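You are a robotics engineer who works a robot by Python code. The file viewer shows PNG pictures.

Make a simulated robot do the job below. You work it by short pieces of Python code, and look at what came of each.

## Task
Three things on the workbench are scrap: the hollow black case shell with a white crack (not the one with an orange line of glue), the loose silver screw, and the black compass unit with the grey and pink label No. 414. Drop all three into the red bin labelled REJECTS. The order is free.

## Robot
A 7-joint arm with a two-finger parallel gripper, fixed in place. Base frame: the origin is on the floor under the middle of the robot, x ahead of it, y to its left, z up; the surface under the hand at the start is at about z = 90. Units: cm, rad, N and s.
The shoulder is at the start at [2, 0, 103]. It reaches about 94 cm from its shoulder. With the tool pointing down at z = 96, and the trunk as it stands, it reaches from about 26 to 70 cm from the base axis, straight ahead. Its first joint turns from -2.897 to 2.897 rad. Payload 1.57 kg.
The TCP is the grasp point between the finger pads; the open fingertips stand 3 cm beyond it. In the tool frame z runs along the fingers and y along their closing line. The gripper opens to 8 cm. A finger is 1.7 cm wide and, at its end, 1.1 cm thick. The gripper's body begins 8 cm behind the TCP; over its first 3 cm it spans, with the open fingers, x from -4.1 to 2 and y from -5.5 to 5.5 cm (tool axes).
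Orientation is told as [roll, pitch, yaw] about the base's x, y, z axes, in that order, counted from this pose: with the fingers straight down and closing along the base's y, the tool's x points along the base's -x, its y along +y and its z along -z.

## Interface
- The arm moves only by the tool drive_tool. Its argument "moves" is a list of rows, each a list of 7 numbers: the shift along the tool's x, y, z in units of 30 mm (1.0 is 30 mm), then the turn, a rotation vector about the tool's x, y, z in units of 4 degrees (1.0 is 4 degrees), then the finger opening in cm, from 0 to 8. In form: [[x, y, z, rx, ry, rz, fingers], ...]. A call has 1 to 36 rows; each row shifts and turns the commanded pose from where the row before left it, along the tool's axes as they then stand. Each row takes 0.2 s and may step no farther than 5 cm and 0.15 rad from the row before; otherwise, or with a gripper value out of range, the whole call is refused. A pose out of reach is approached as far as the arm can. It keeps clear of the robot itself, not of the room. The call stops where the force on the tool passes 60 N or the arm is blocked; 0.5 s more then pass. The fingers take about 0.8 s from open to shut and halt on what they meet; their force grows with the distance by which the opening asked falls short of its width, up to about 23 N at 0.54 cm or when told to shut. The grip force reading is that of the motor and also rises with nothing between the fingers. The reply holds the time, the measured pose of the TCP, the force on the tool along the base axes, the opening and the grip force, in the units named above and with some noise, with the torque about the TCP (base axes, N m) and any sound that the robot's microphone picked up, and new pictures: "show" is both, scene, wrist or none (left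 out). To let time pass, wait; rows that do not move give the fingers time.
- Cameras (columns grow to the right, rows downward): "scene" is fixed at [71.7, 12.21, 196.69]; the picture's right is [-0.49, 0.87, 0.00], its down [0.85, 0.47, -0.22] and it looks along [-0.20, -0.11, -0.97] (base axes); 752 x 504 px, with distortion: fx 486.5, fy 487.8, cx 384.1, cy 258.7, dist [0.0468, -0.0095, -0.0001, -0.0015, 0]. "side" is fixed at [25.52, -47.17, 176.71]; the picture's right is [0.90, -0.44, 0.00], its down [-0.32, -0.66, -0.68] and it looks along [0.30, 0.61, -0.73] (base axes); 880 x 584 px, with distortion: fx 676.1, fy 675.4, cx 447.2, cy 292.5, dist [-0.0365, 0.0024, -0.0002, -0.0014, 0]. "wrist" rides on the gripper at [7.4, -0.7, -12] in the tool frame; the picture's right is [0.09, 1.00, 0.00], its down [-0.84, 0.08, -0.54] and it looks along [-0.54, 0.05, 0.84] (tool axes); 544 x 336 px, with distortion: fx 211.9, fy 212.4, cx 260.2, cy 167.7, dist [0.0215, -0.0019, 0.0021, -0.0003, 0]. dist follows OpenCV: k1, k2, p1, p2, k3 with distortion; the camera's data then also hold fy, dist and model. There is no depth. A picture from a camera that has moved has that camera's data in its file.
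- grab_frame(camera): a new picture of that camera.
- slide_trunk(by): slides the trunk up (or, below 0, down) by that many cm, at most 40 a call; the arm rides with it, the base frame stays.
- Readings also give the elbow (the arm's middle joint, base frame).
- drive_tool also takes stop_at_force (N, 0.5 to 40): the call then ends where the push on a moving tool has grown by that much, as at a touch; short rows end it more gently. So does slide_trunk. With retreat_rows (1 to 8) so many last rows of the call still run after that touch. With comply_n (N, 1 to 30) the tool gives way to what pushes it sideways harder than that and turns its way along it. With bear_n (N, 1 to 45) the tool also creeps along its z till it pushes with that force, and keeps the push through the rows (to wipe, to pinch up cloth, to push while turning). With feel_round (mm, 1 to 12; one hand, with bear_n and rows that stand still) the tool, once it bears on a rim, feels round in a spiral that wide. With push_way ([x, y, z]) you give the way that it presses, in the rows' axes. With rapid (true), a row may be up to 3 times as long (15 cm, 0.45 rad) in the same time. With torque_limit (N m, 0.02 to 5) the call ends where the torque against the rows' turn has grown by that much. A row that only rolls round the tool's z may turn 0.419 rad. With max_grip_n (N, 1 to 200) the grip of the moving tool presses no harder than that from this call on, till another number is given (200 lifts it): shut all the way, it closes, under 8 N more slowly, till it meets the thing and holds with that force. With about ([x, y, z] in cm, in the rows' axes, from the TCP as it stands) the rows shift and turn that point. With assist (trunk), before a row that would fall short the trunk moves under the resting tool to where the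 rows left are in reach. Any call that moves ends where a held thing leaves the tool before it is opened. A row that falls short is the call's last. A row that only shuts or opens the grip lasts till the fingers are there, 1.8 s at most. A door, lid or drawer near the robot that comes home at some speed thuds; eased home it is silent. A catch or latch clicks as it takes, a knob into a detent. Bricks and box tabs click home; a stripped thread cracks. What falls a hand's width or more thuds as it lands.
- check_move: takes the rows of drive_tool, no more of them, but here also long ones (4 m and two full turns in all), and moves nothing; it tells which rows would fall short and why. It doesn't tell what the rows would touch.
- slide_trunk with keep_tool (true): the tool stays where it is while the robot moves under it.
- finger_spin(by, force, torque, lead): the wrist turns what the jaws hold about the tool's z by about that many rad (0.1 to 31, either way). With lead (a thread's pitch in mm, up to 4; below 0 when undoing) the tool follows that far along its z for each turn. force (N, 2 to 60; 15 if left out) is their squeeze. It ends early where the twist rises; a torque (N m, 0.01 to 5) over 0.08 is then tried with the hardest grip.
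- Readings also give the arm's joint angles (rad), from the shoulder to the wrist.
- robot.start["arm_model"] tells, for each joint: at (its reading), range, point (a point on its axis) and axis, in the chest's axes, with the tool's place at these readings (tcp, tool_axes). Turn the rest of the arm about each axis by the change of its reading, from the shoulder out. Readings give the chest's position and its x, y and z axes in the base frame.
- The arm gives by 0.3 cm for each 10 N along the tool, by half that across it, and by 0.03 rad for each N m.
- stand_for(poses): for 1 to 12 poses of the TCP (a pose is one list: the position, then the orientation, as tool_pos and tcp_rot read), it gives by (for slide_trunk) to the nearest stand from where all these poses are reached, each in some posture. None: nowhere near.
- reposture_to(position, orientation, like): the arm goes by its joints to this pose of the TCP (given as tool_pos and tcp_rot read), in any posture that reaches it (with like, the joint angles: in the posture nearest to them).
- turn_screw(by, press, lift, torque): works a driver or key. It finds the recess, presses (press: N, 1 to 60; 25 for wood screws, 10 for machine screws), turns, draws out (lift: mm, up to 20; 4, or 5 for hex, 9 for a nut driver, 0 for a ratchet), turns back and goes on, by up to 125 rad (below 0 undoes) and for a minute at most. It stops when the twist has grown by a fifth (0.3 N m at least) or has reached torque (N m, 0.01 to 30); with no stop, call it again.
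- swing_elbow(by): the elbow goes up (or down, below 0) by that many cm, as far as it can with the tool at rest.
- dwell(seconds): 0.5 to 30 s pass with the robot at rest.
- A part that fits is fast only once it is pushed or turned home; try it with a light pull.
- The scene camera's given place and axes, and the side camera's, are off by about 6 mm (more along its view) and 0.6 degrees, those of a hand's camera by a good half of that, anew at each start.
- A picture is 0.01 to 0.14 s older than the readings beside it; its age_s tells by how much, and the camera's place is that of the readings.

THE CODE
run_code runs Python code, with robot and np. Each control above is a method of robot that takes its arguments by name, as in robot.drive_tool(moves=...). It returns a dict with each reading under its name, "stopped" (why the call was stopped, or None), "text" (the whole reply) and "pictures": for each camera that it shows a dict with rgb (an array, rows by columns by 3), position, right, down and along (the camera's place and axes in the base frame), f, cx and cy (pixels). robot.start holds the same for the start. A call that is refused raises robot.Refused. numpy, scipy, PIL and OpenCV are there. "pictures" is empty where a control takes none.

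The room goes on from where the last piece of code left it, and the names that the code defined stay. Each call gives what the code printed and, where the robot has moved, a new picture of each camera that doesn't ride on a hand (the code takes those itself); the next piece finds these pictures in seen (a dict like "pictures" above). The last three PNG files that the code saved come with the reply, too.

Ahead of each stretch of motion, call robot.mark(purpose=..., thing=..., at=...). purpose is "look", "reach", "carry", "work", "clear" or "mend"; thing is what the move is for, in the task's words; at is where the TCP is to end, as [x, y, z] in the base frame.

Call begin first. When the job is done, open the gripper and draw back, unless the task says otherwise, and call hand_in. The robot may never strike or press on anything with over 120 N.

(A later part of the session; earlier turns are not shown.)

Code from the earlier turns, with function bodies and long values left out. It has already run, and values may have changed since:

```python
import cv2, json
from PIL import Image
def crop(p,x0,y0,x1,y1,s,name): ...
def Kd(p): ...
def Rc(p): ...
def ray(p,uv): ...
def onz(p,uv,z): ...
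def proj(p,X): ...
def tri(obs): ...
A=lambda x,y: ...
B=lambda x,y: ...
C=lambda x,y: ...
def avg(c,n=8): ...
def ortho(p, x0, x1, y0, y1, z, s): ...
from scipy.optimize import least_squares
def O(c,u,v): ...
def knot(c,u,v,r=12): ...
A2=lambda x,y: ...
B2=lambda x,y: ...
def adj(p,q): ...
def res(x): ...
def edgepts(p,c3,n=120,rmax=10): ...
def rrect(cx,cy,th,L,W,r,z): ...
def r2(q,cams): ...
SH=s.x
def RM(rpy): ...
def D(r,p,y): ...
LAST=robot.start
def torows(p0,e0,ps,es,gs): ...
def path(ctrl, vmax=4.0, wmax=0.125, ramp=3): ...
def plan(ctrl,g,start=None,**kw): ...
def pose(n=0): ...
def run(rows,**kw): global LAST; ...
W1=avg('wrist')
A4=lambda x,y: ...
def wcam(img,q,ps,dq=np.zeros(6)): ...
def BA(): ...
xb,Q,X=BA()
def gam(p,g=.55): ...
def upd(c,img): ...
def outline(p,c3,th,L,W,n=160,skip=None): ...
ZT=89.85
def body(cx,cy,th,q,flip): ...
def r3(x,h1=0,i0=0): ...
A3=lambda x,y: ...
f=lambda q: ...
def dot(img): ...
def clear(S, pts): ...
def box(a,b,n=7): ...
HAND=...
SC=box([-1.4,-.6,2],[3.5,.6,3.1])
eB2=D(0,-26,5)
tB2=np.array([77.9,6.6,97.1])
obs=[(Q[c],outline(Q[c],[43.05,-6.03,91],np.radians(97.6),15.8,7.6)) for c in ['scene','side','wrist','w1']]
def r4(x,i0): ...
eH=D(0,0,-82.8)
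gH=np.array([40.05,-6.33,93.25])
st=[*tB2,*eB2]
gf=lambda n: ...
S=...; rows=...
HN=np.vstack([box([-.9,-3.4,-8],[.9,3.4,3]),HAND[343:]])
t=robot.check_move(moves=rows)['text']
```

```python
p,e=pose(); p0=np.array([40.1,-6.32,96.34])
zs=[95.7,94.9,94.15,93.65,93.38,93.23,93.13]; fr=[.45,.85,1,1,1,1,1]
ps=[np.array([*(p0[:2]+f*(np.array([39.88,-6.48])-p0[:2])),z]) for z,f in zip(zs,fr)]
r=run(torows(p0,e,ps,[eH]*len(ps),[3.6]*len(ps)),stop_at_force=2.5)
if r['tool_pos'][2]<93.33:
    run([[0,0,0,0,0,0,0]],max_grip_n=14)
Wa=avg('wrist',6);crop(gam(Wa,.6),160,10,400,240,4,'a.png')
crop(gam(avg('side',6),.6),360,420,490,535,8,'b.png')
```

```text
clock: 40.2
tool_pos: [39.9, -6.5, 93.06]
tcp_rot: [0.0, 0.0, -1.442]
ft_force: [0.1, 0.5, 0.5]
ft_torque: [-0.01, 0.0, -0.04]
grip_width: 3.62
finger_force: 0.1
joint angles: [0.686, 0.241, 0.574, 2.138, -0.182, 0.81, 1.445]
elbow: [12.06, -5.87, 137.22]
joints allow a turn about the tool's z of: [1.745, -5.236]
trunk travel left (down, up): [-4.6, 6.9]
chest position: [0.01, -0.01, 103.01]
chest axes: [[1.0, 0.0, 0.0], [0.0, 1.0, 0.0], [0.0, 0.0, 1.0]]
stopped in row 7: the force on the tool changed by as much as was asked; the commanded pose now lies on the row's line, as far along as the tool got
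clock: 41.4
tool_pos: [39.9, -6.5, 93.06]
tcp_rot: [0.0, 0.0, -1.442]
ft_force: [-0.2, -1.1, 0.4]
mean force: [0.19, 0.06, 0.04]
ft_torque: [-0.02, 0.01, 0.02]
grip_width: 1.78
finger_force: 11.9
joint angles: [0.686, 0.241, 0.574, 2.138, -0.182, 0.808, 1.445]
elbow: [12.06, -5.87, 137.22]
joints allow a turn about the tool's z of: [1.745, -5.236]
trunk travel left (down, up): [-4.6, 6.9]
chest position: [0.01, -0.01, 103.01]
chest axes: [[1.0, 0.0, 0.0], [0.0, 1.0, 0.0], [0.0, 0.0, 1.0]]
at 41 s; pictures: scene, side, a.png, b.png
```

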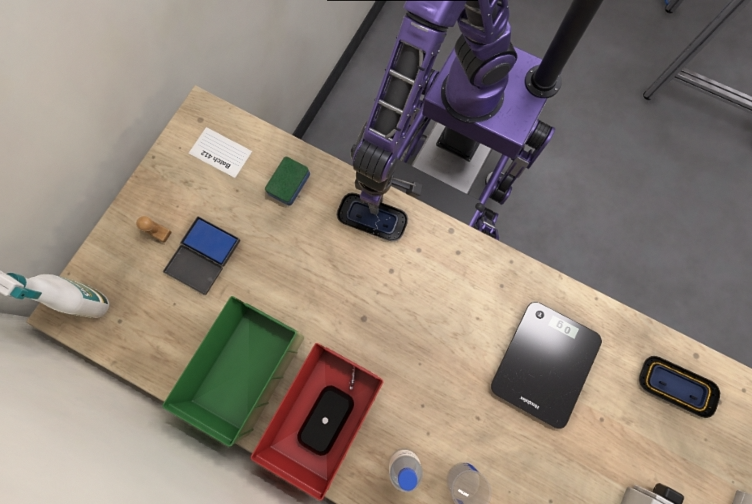

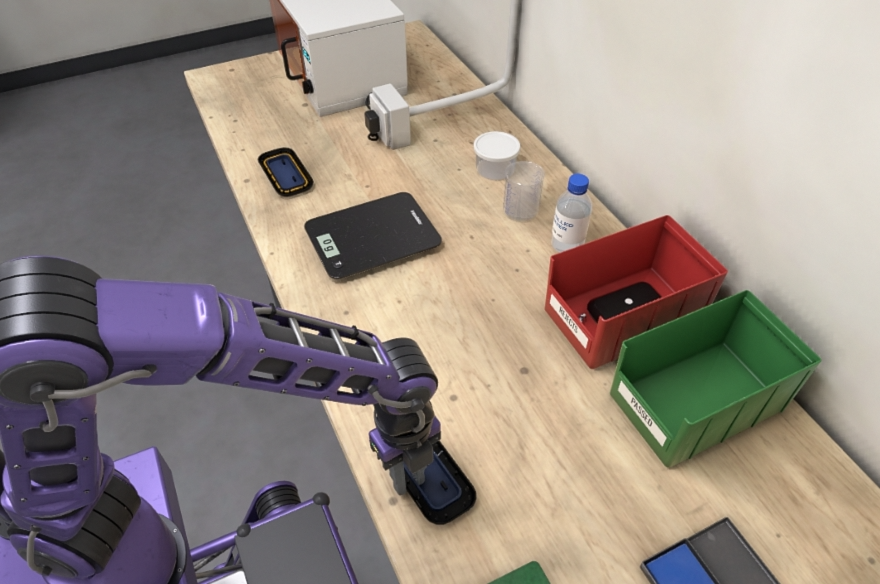

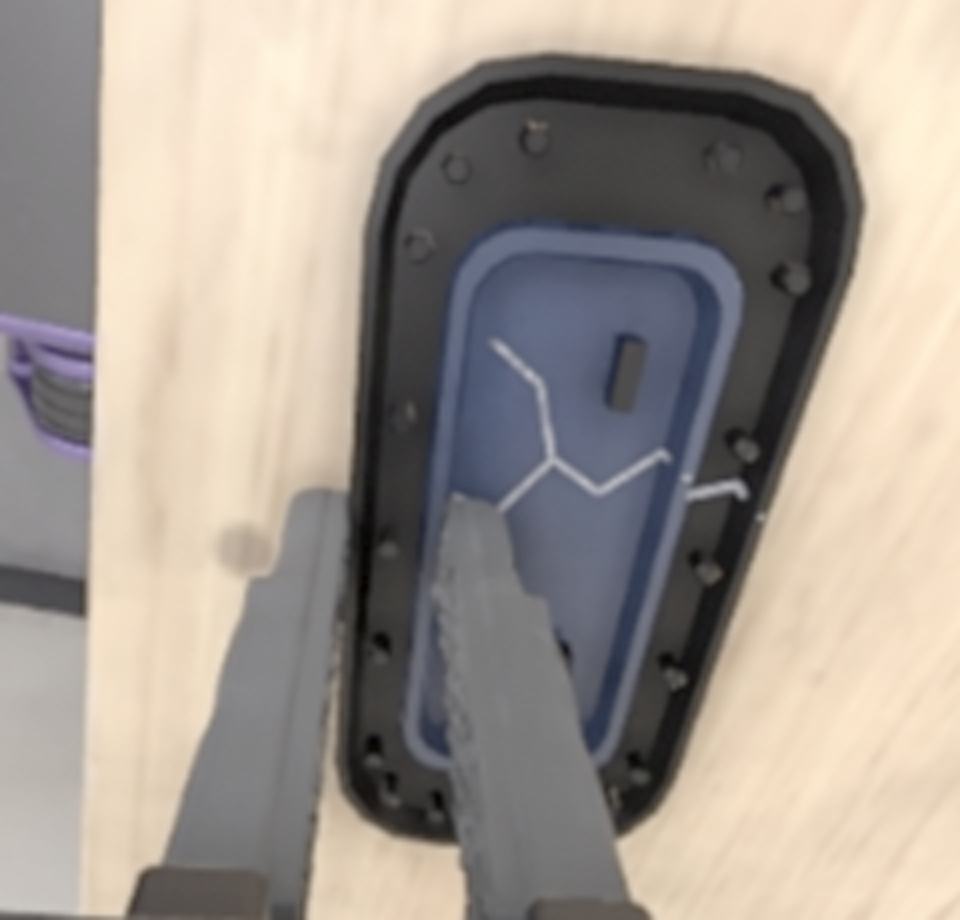

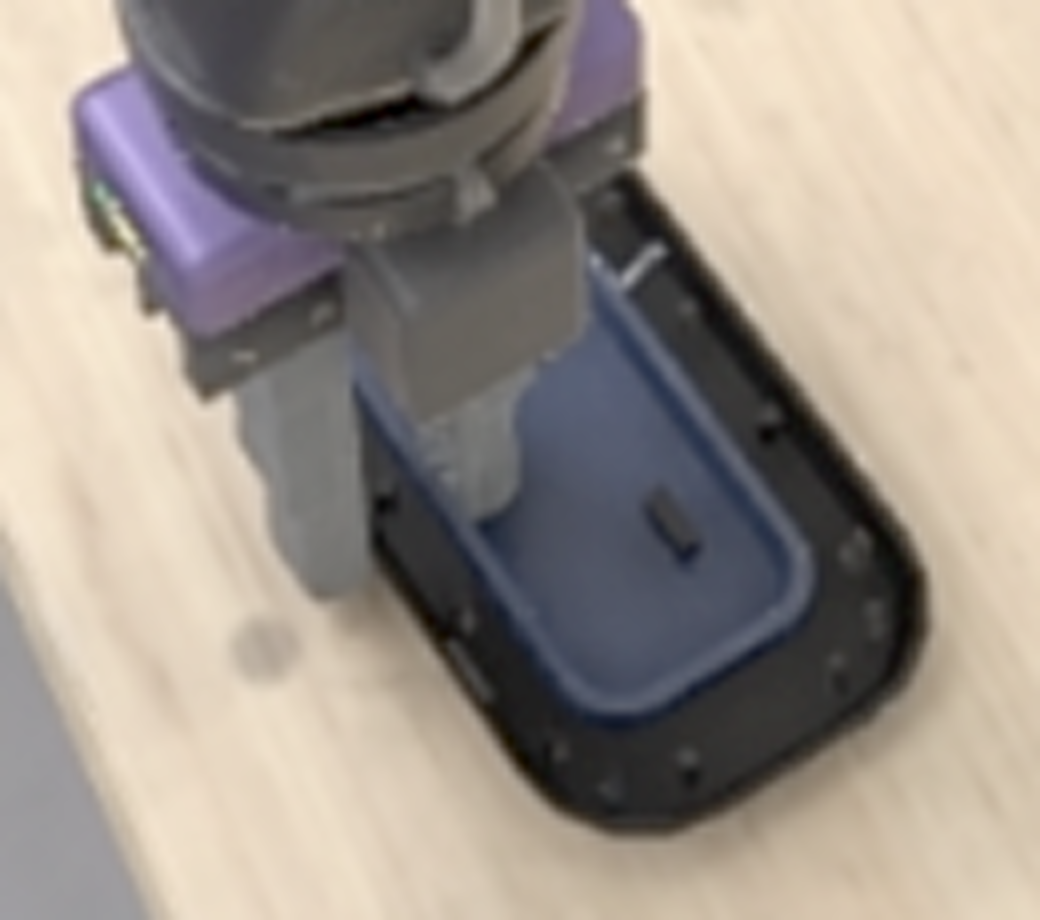

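```python
eB3=D(0,-35,0); tB3=np.array([82.6,3.6,99.6])
robot.mark(purpose='carry',thing='hollow black case shell with a white crack',at=tB3.tolist())
r=run([[0,0,-.15,0,0,0,0],[0,0,-.3,0,0,0,0],[0,0,-.3,0,0,0,0],[0,0,-.15,0,0,0,0]])
Wb=avg('wrist',4)
Image.fromarray(cv2.resize(gam({'rgb':np.hstack([Wa['rgb'][10:240,200:400],Wb['rgb'][10:240,200:400]])},.7)['rgb'],None,fx=3.5,fy=3.5,interpolation=cv2.INTER_CUBIC)).save('a.png')
p,e=pose()
SHL=box([-8,-.9,2.1],[8,6.95,3.2],9);HN=np.vstack([box([-.9,-3,-8],[.9,3,3]),HAND[343:]])
rows,S=plan([[43,-5,103,*D(0,-2,-70)],[62,3.4,110.5,*D(0,-19,-2)],[80.5,3.6,110,*D(0,-39,0)],[*tB3,*eB3]],0,vmax=2.8,wmax=.11)
print(len(rows),clear(S,HN),clear(S,SHL));print(robot.check_move(moves=rows)['text'])
```

```text
clock: 42.5
tool_pos: [39.85, -6.41, 95.89]
tcp_rot: [0.0, 0.0, -1.442]
ft_force: [0.0, -0.4, 0.6]
ft_torque: [0.01, 0.0, 0.01]
grip_width: 1.78
finger_force: 11.8
joint angles: [0.698, 0.187, 0.581, 2.105, -0.134, 0.885, 1.403]
elbow: [10.49, -4.61, 137.95]
joints allow a turn about the tool's z of: [1.571, -5.236]
trunk travel left (down, up): [-4.6, 6.9]
chest position: [0.0, 0.0, 103.01]
chest axes: [[1.0, 0.0, 0.0002], [0.0, 1.0, -0.0001], [-0.0002, 0.0001, 1.0]]
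25 [7.1, 1.1, 4.3, 9.5, 6.2] [2.0, 3.2, 2.0, 3.6, 2.0]
every row is in reach
at 43 s; pictures: scene, side, a.png
```

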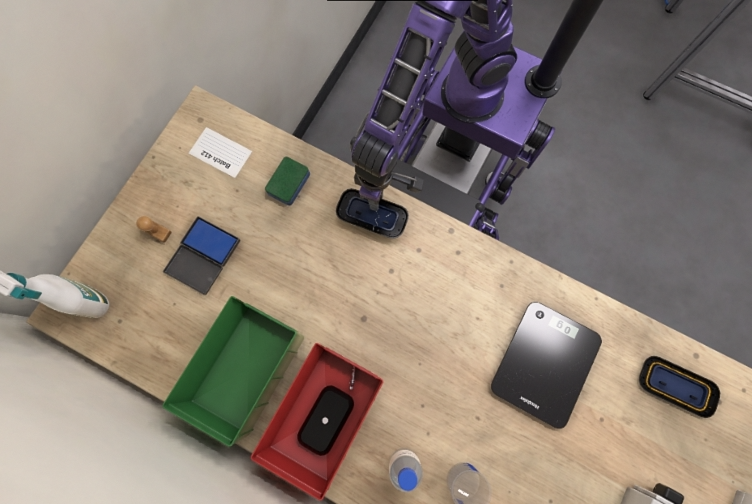

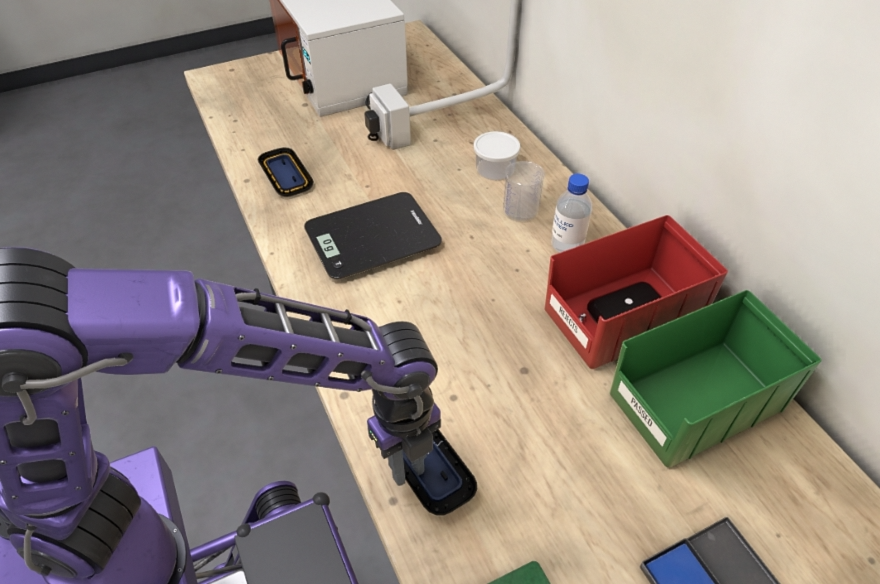

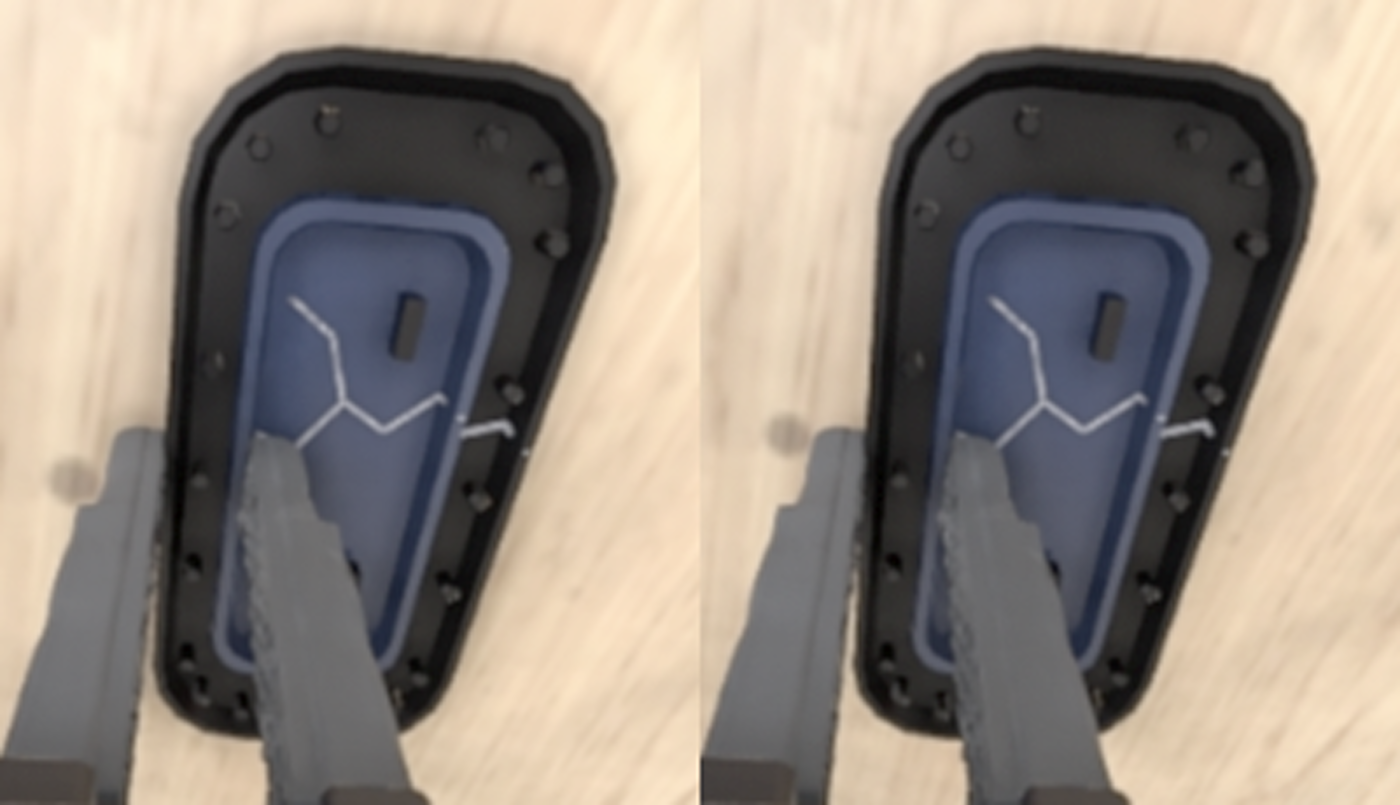

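```python
tB3=np.array([82.7,3.8,99.5])
rows,S=plan([[43,-5,103,*D(0,-2,-70)],[62,3.6,110.5,*D(0,-19,-2)],[80.8,3.8,110.3,*D(0,-39.5,0)],[*tB3,*eB3]],0,vmax=2.8,wmax=.11)
print(len(rows),clear(S,HN),clear(S,SHL));t=robot.check_move(moves=rows)['text'];print(t)
if 'every row' in t:
    robot.mark(purpose='carry',thing='hollow black case shell with a white crack',at=tB3.tolist())
    run(rows)
    W=avg('wrist',4);crop(W,0,0,544,336,2,'a.png')
    crop(avg('side',3),440,130,760,400,3,'b.png')
```

```text
25 [7.0, 1.3, 4.1, 9.4, 6.1] [2.2, 3.4, 1.8, 3.5, 1.9]
every row is in reach
clock: 47.9
tool_pos: [82.72, 3.59, 99.78]
tcp_rot: [-0.001, -0.611, -0.004]
ft_force: [-0.6, -0.4, -0.1]
ft_torque: [0.02, -0.04, 0.04]
grip_width: 1.78
finger_force: 12.1
joint angles: [0.147, 1.093, 0.665, 0.653, -0.757, 0.92, 0.307]
elbow: [35.4, -2.91, 117.25]
joints allow a turn about the tool's z of: [2.793, -3.316]
trunk travel left (down, up): [-4.6, 6.9]
chest position: [0.01, -0.01, 103.05]
chest axes: [[1.0, 0.0, 0.0], [0.0, 1.0, 0.0], [0.0, 0.0, 1.0]]
at 48 s; pictures: scene, side, a.png, b.png
```

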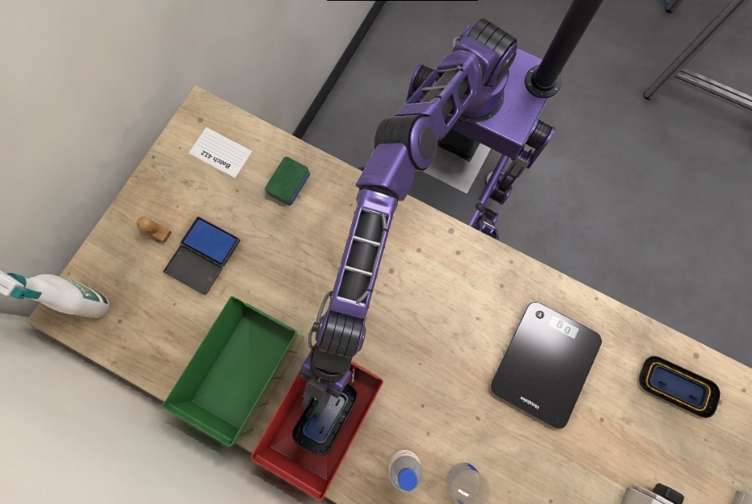

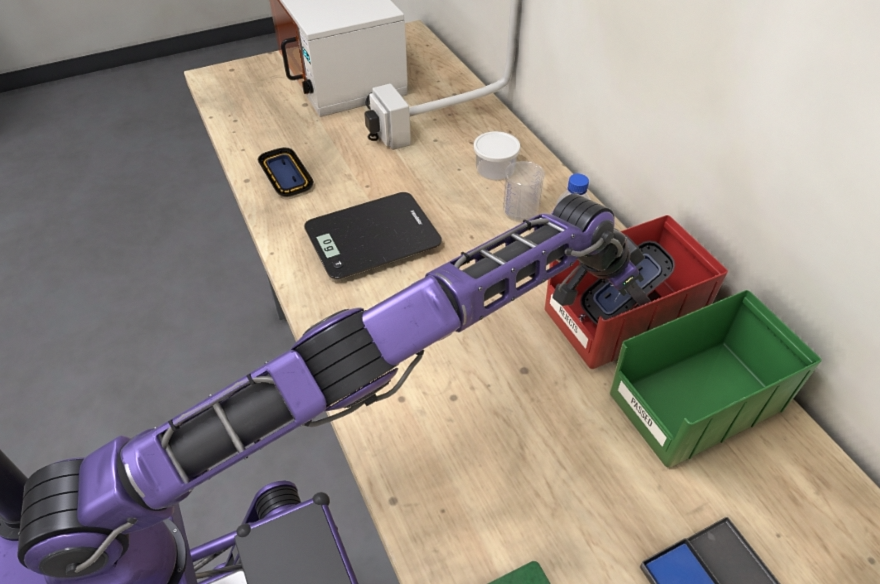

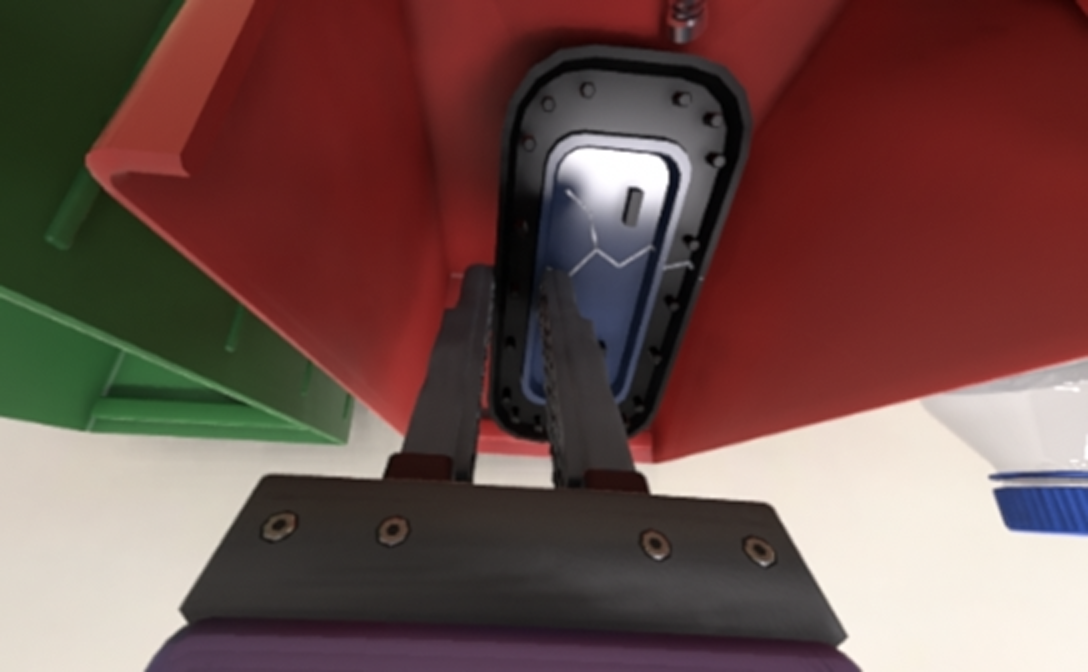

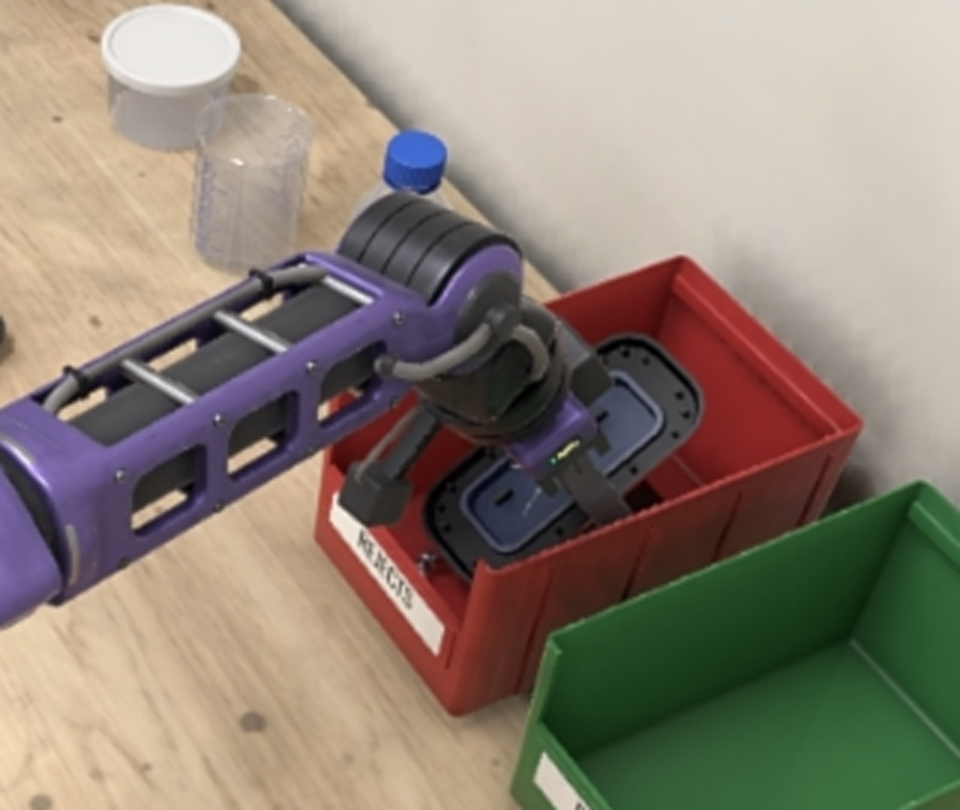

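```python
end=[58,2,115]
robot.mark(purpose='clear',thing='hollow black case shell with a white crack',at=end)
r=run([[0,0,0,0,0,0,3.2]],show='wrist')
crop(r['pictures']['wrist'],0,0,544,336,2,'a.png')
rows,S=plan([[77,3.8,110,*D(0,-34,0)],[*end,*D(0,-15,0)]],3.2,vmax=3.5)
g=3.2
for i,row in enumerate(rows):
    if i>0 and S[i-1,2]>106.5: g=min(8,g+1.6)
    row[6]=g
t=robot.check_move(moves=rows)['text'];print(t,clear(S,HN),[r_[6] for r_ in rows])
if 'every row' in t: run(rows)
crop(avg('scene',4),240,335,400,504,6,'b.png')
crop(avg('side',4),520,190,760,380,4,'c.png')
```

```text
clock: 48.5
tool_pos: [82.72, 3.58, 99.78]
tcp_rot: [-0.001, -0.611, -0.006]
ft_force: [0.4, -0.2, 0.3]
mean force: [0.09, 0.06, -0.01]
ft_torque: [0.0, -0.04, -0.01]
grip_width: 3.2
finger_force: 0.1
joint angles: [0.147, 1.093, 0.665, 0.653, -0.757, 0.922, 0.307]
elbow: [35.4, -2.91, 117.25]
joints allow a turn about the tool's z of: [2.793, -3.316]
trunk travel left (down, up): [-4.6, 6.9]
chest position: [0.01, -0.01, 103.05]
chest axes: [[1.0, 0.0, 0.0], [0.0, 1.0, 0.0], [0.0, 0.0, 1.0]]
every row is in reach [7.3, 1.1, 4.9, 9.8, 7.1] [3.2, 3.2, 3.2, 3.2, 3.2, 4.800000000000001, 6.4, 8, 8, 8, 8, 8]
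clock: 51.5
tool_pos: [57.84, 2.0, 114.69]
tcp_rot: [-0.002, -0.266, 0.009]
ft_force: [-0.8, -0.1, 0.0]
ft_torque: [0.0, 0.01, 0.02]
grip_width: 8.02
finger_force: 0.1
joint angles: [0.581, 0.442, 0.915, 1.339, -0.429, 1.271, 0.307]
elbow: [18.03, -7.14, 134.55]
joints allow a turn about the tool's z of: [2.967, -3.665]
trunk travel left (down, up): [-4.6, 6.9]
chest position: [0.01, -0.02, 103.03]
chest axes: [[1.0, 0.0, 0.0], [0.0, 1.0, 0.0001], [0.0, -0.0001, 1.0]]
at 51 s; pictures: scene, side, a.png, b.png, c.png
```

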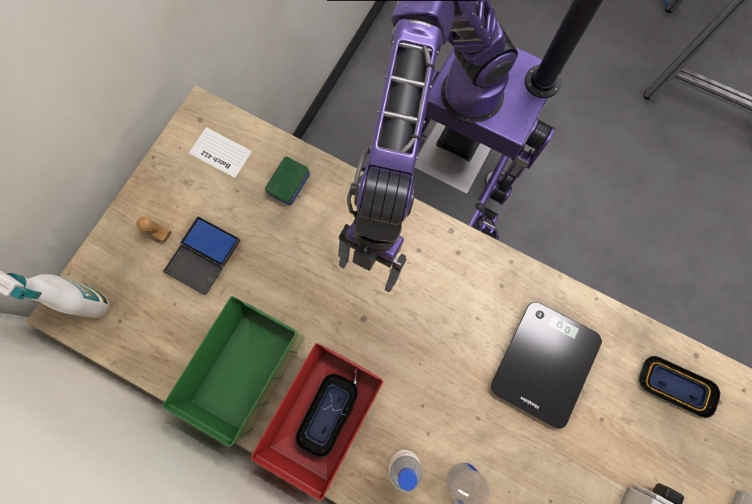

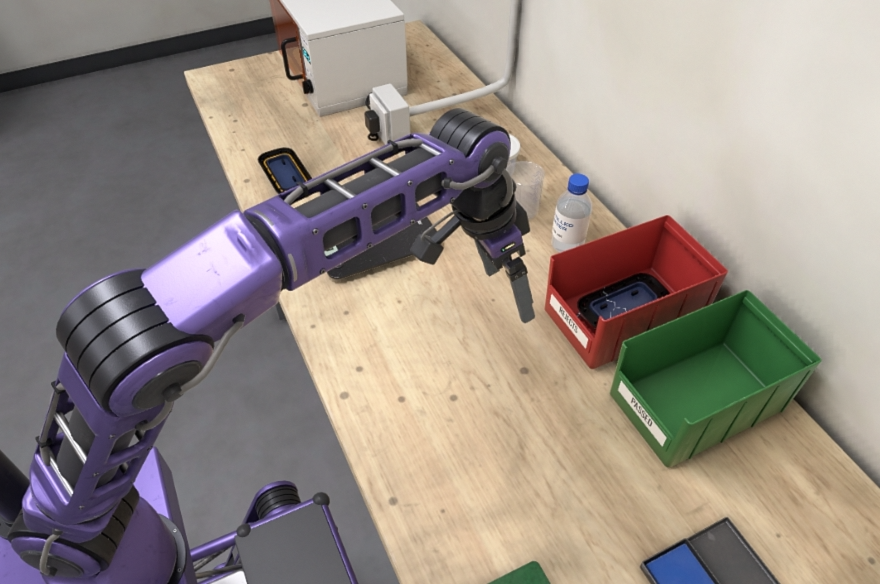

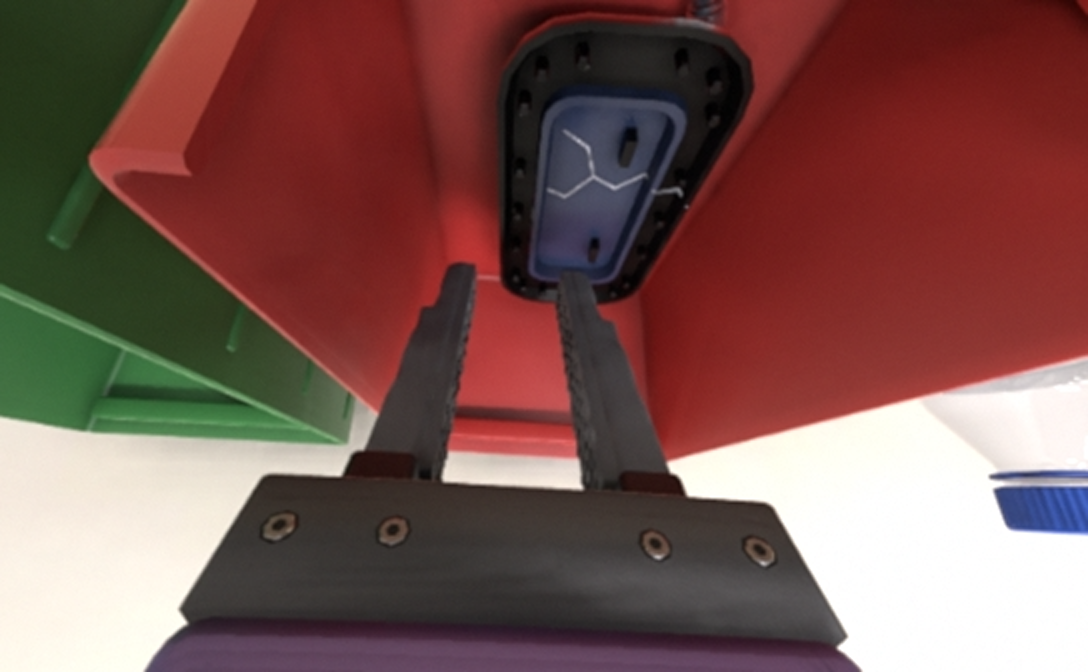

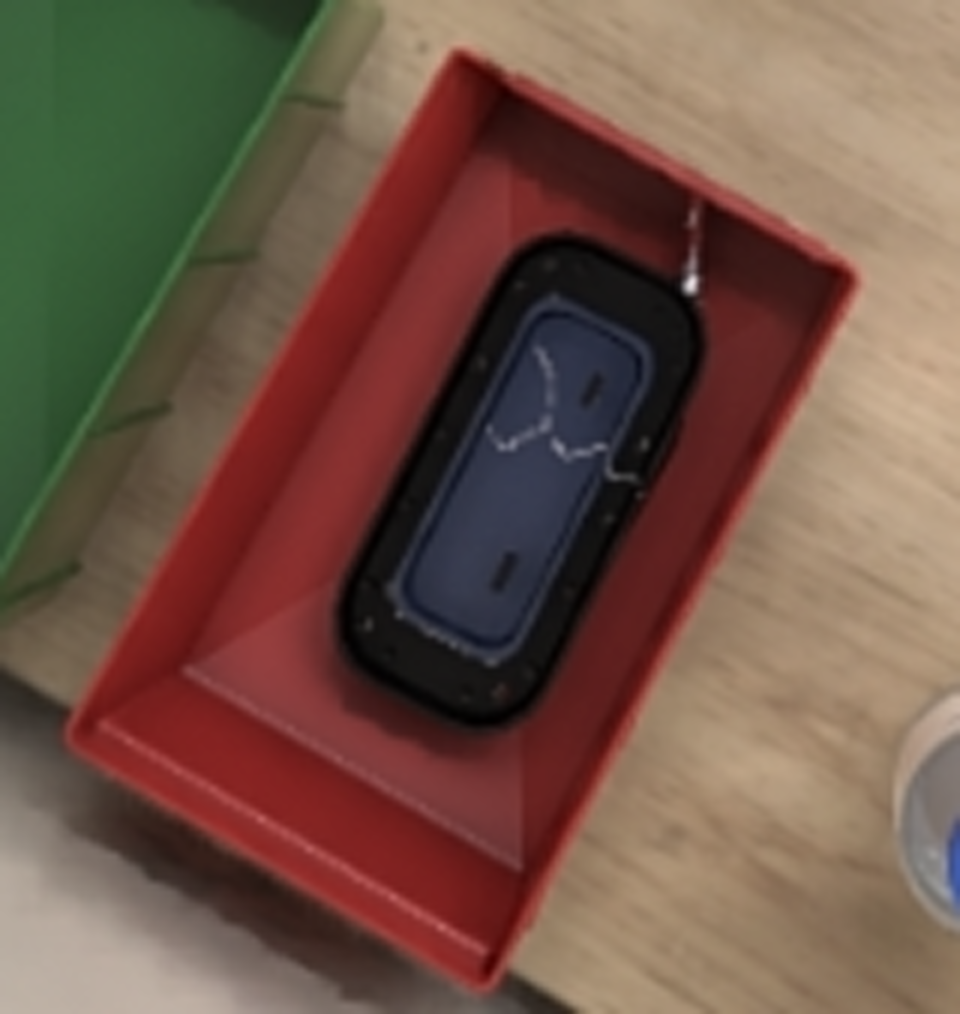

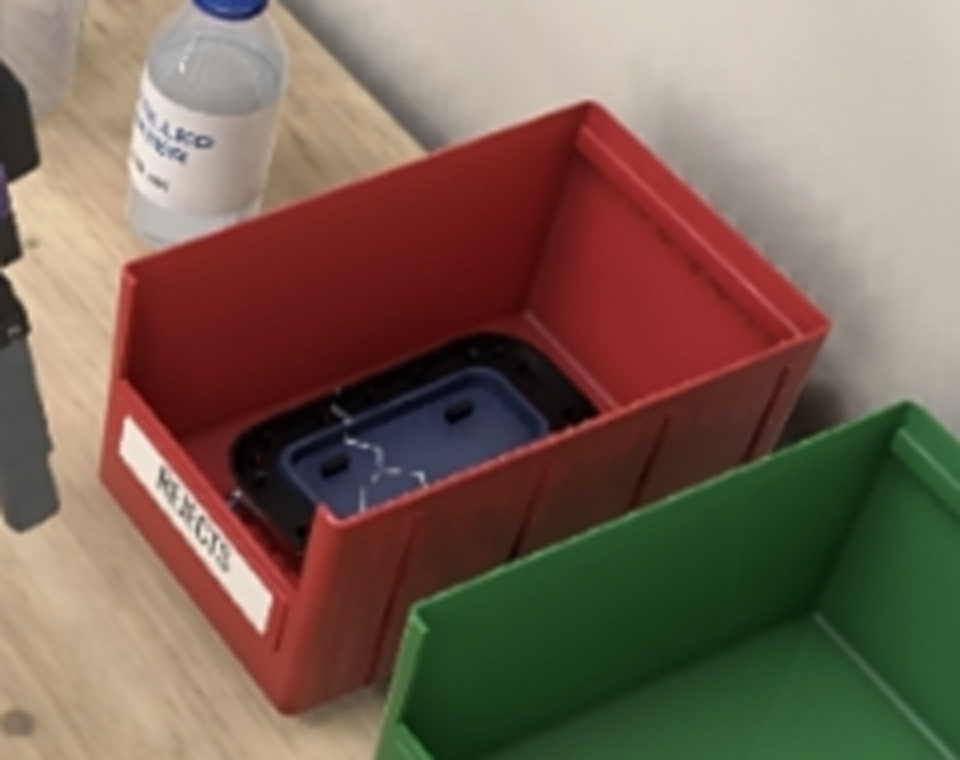

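Request:
hand_in()

```text
Handed in.
```

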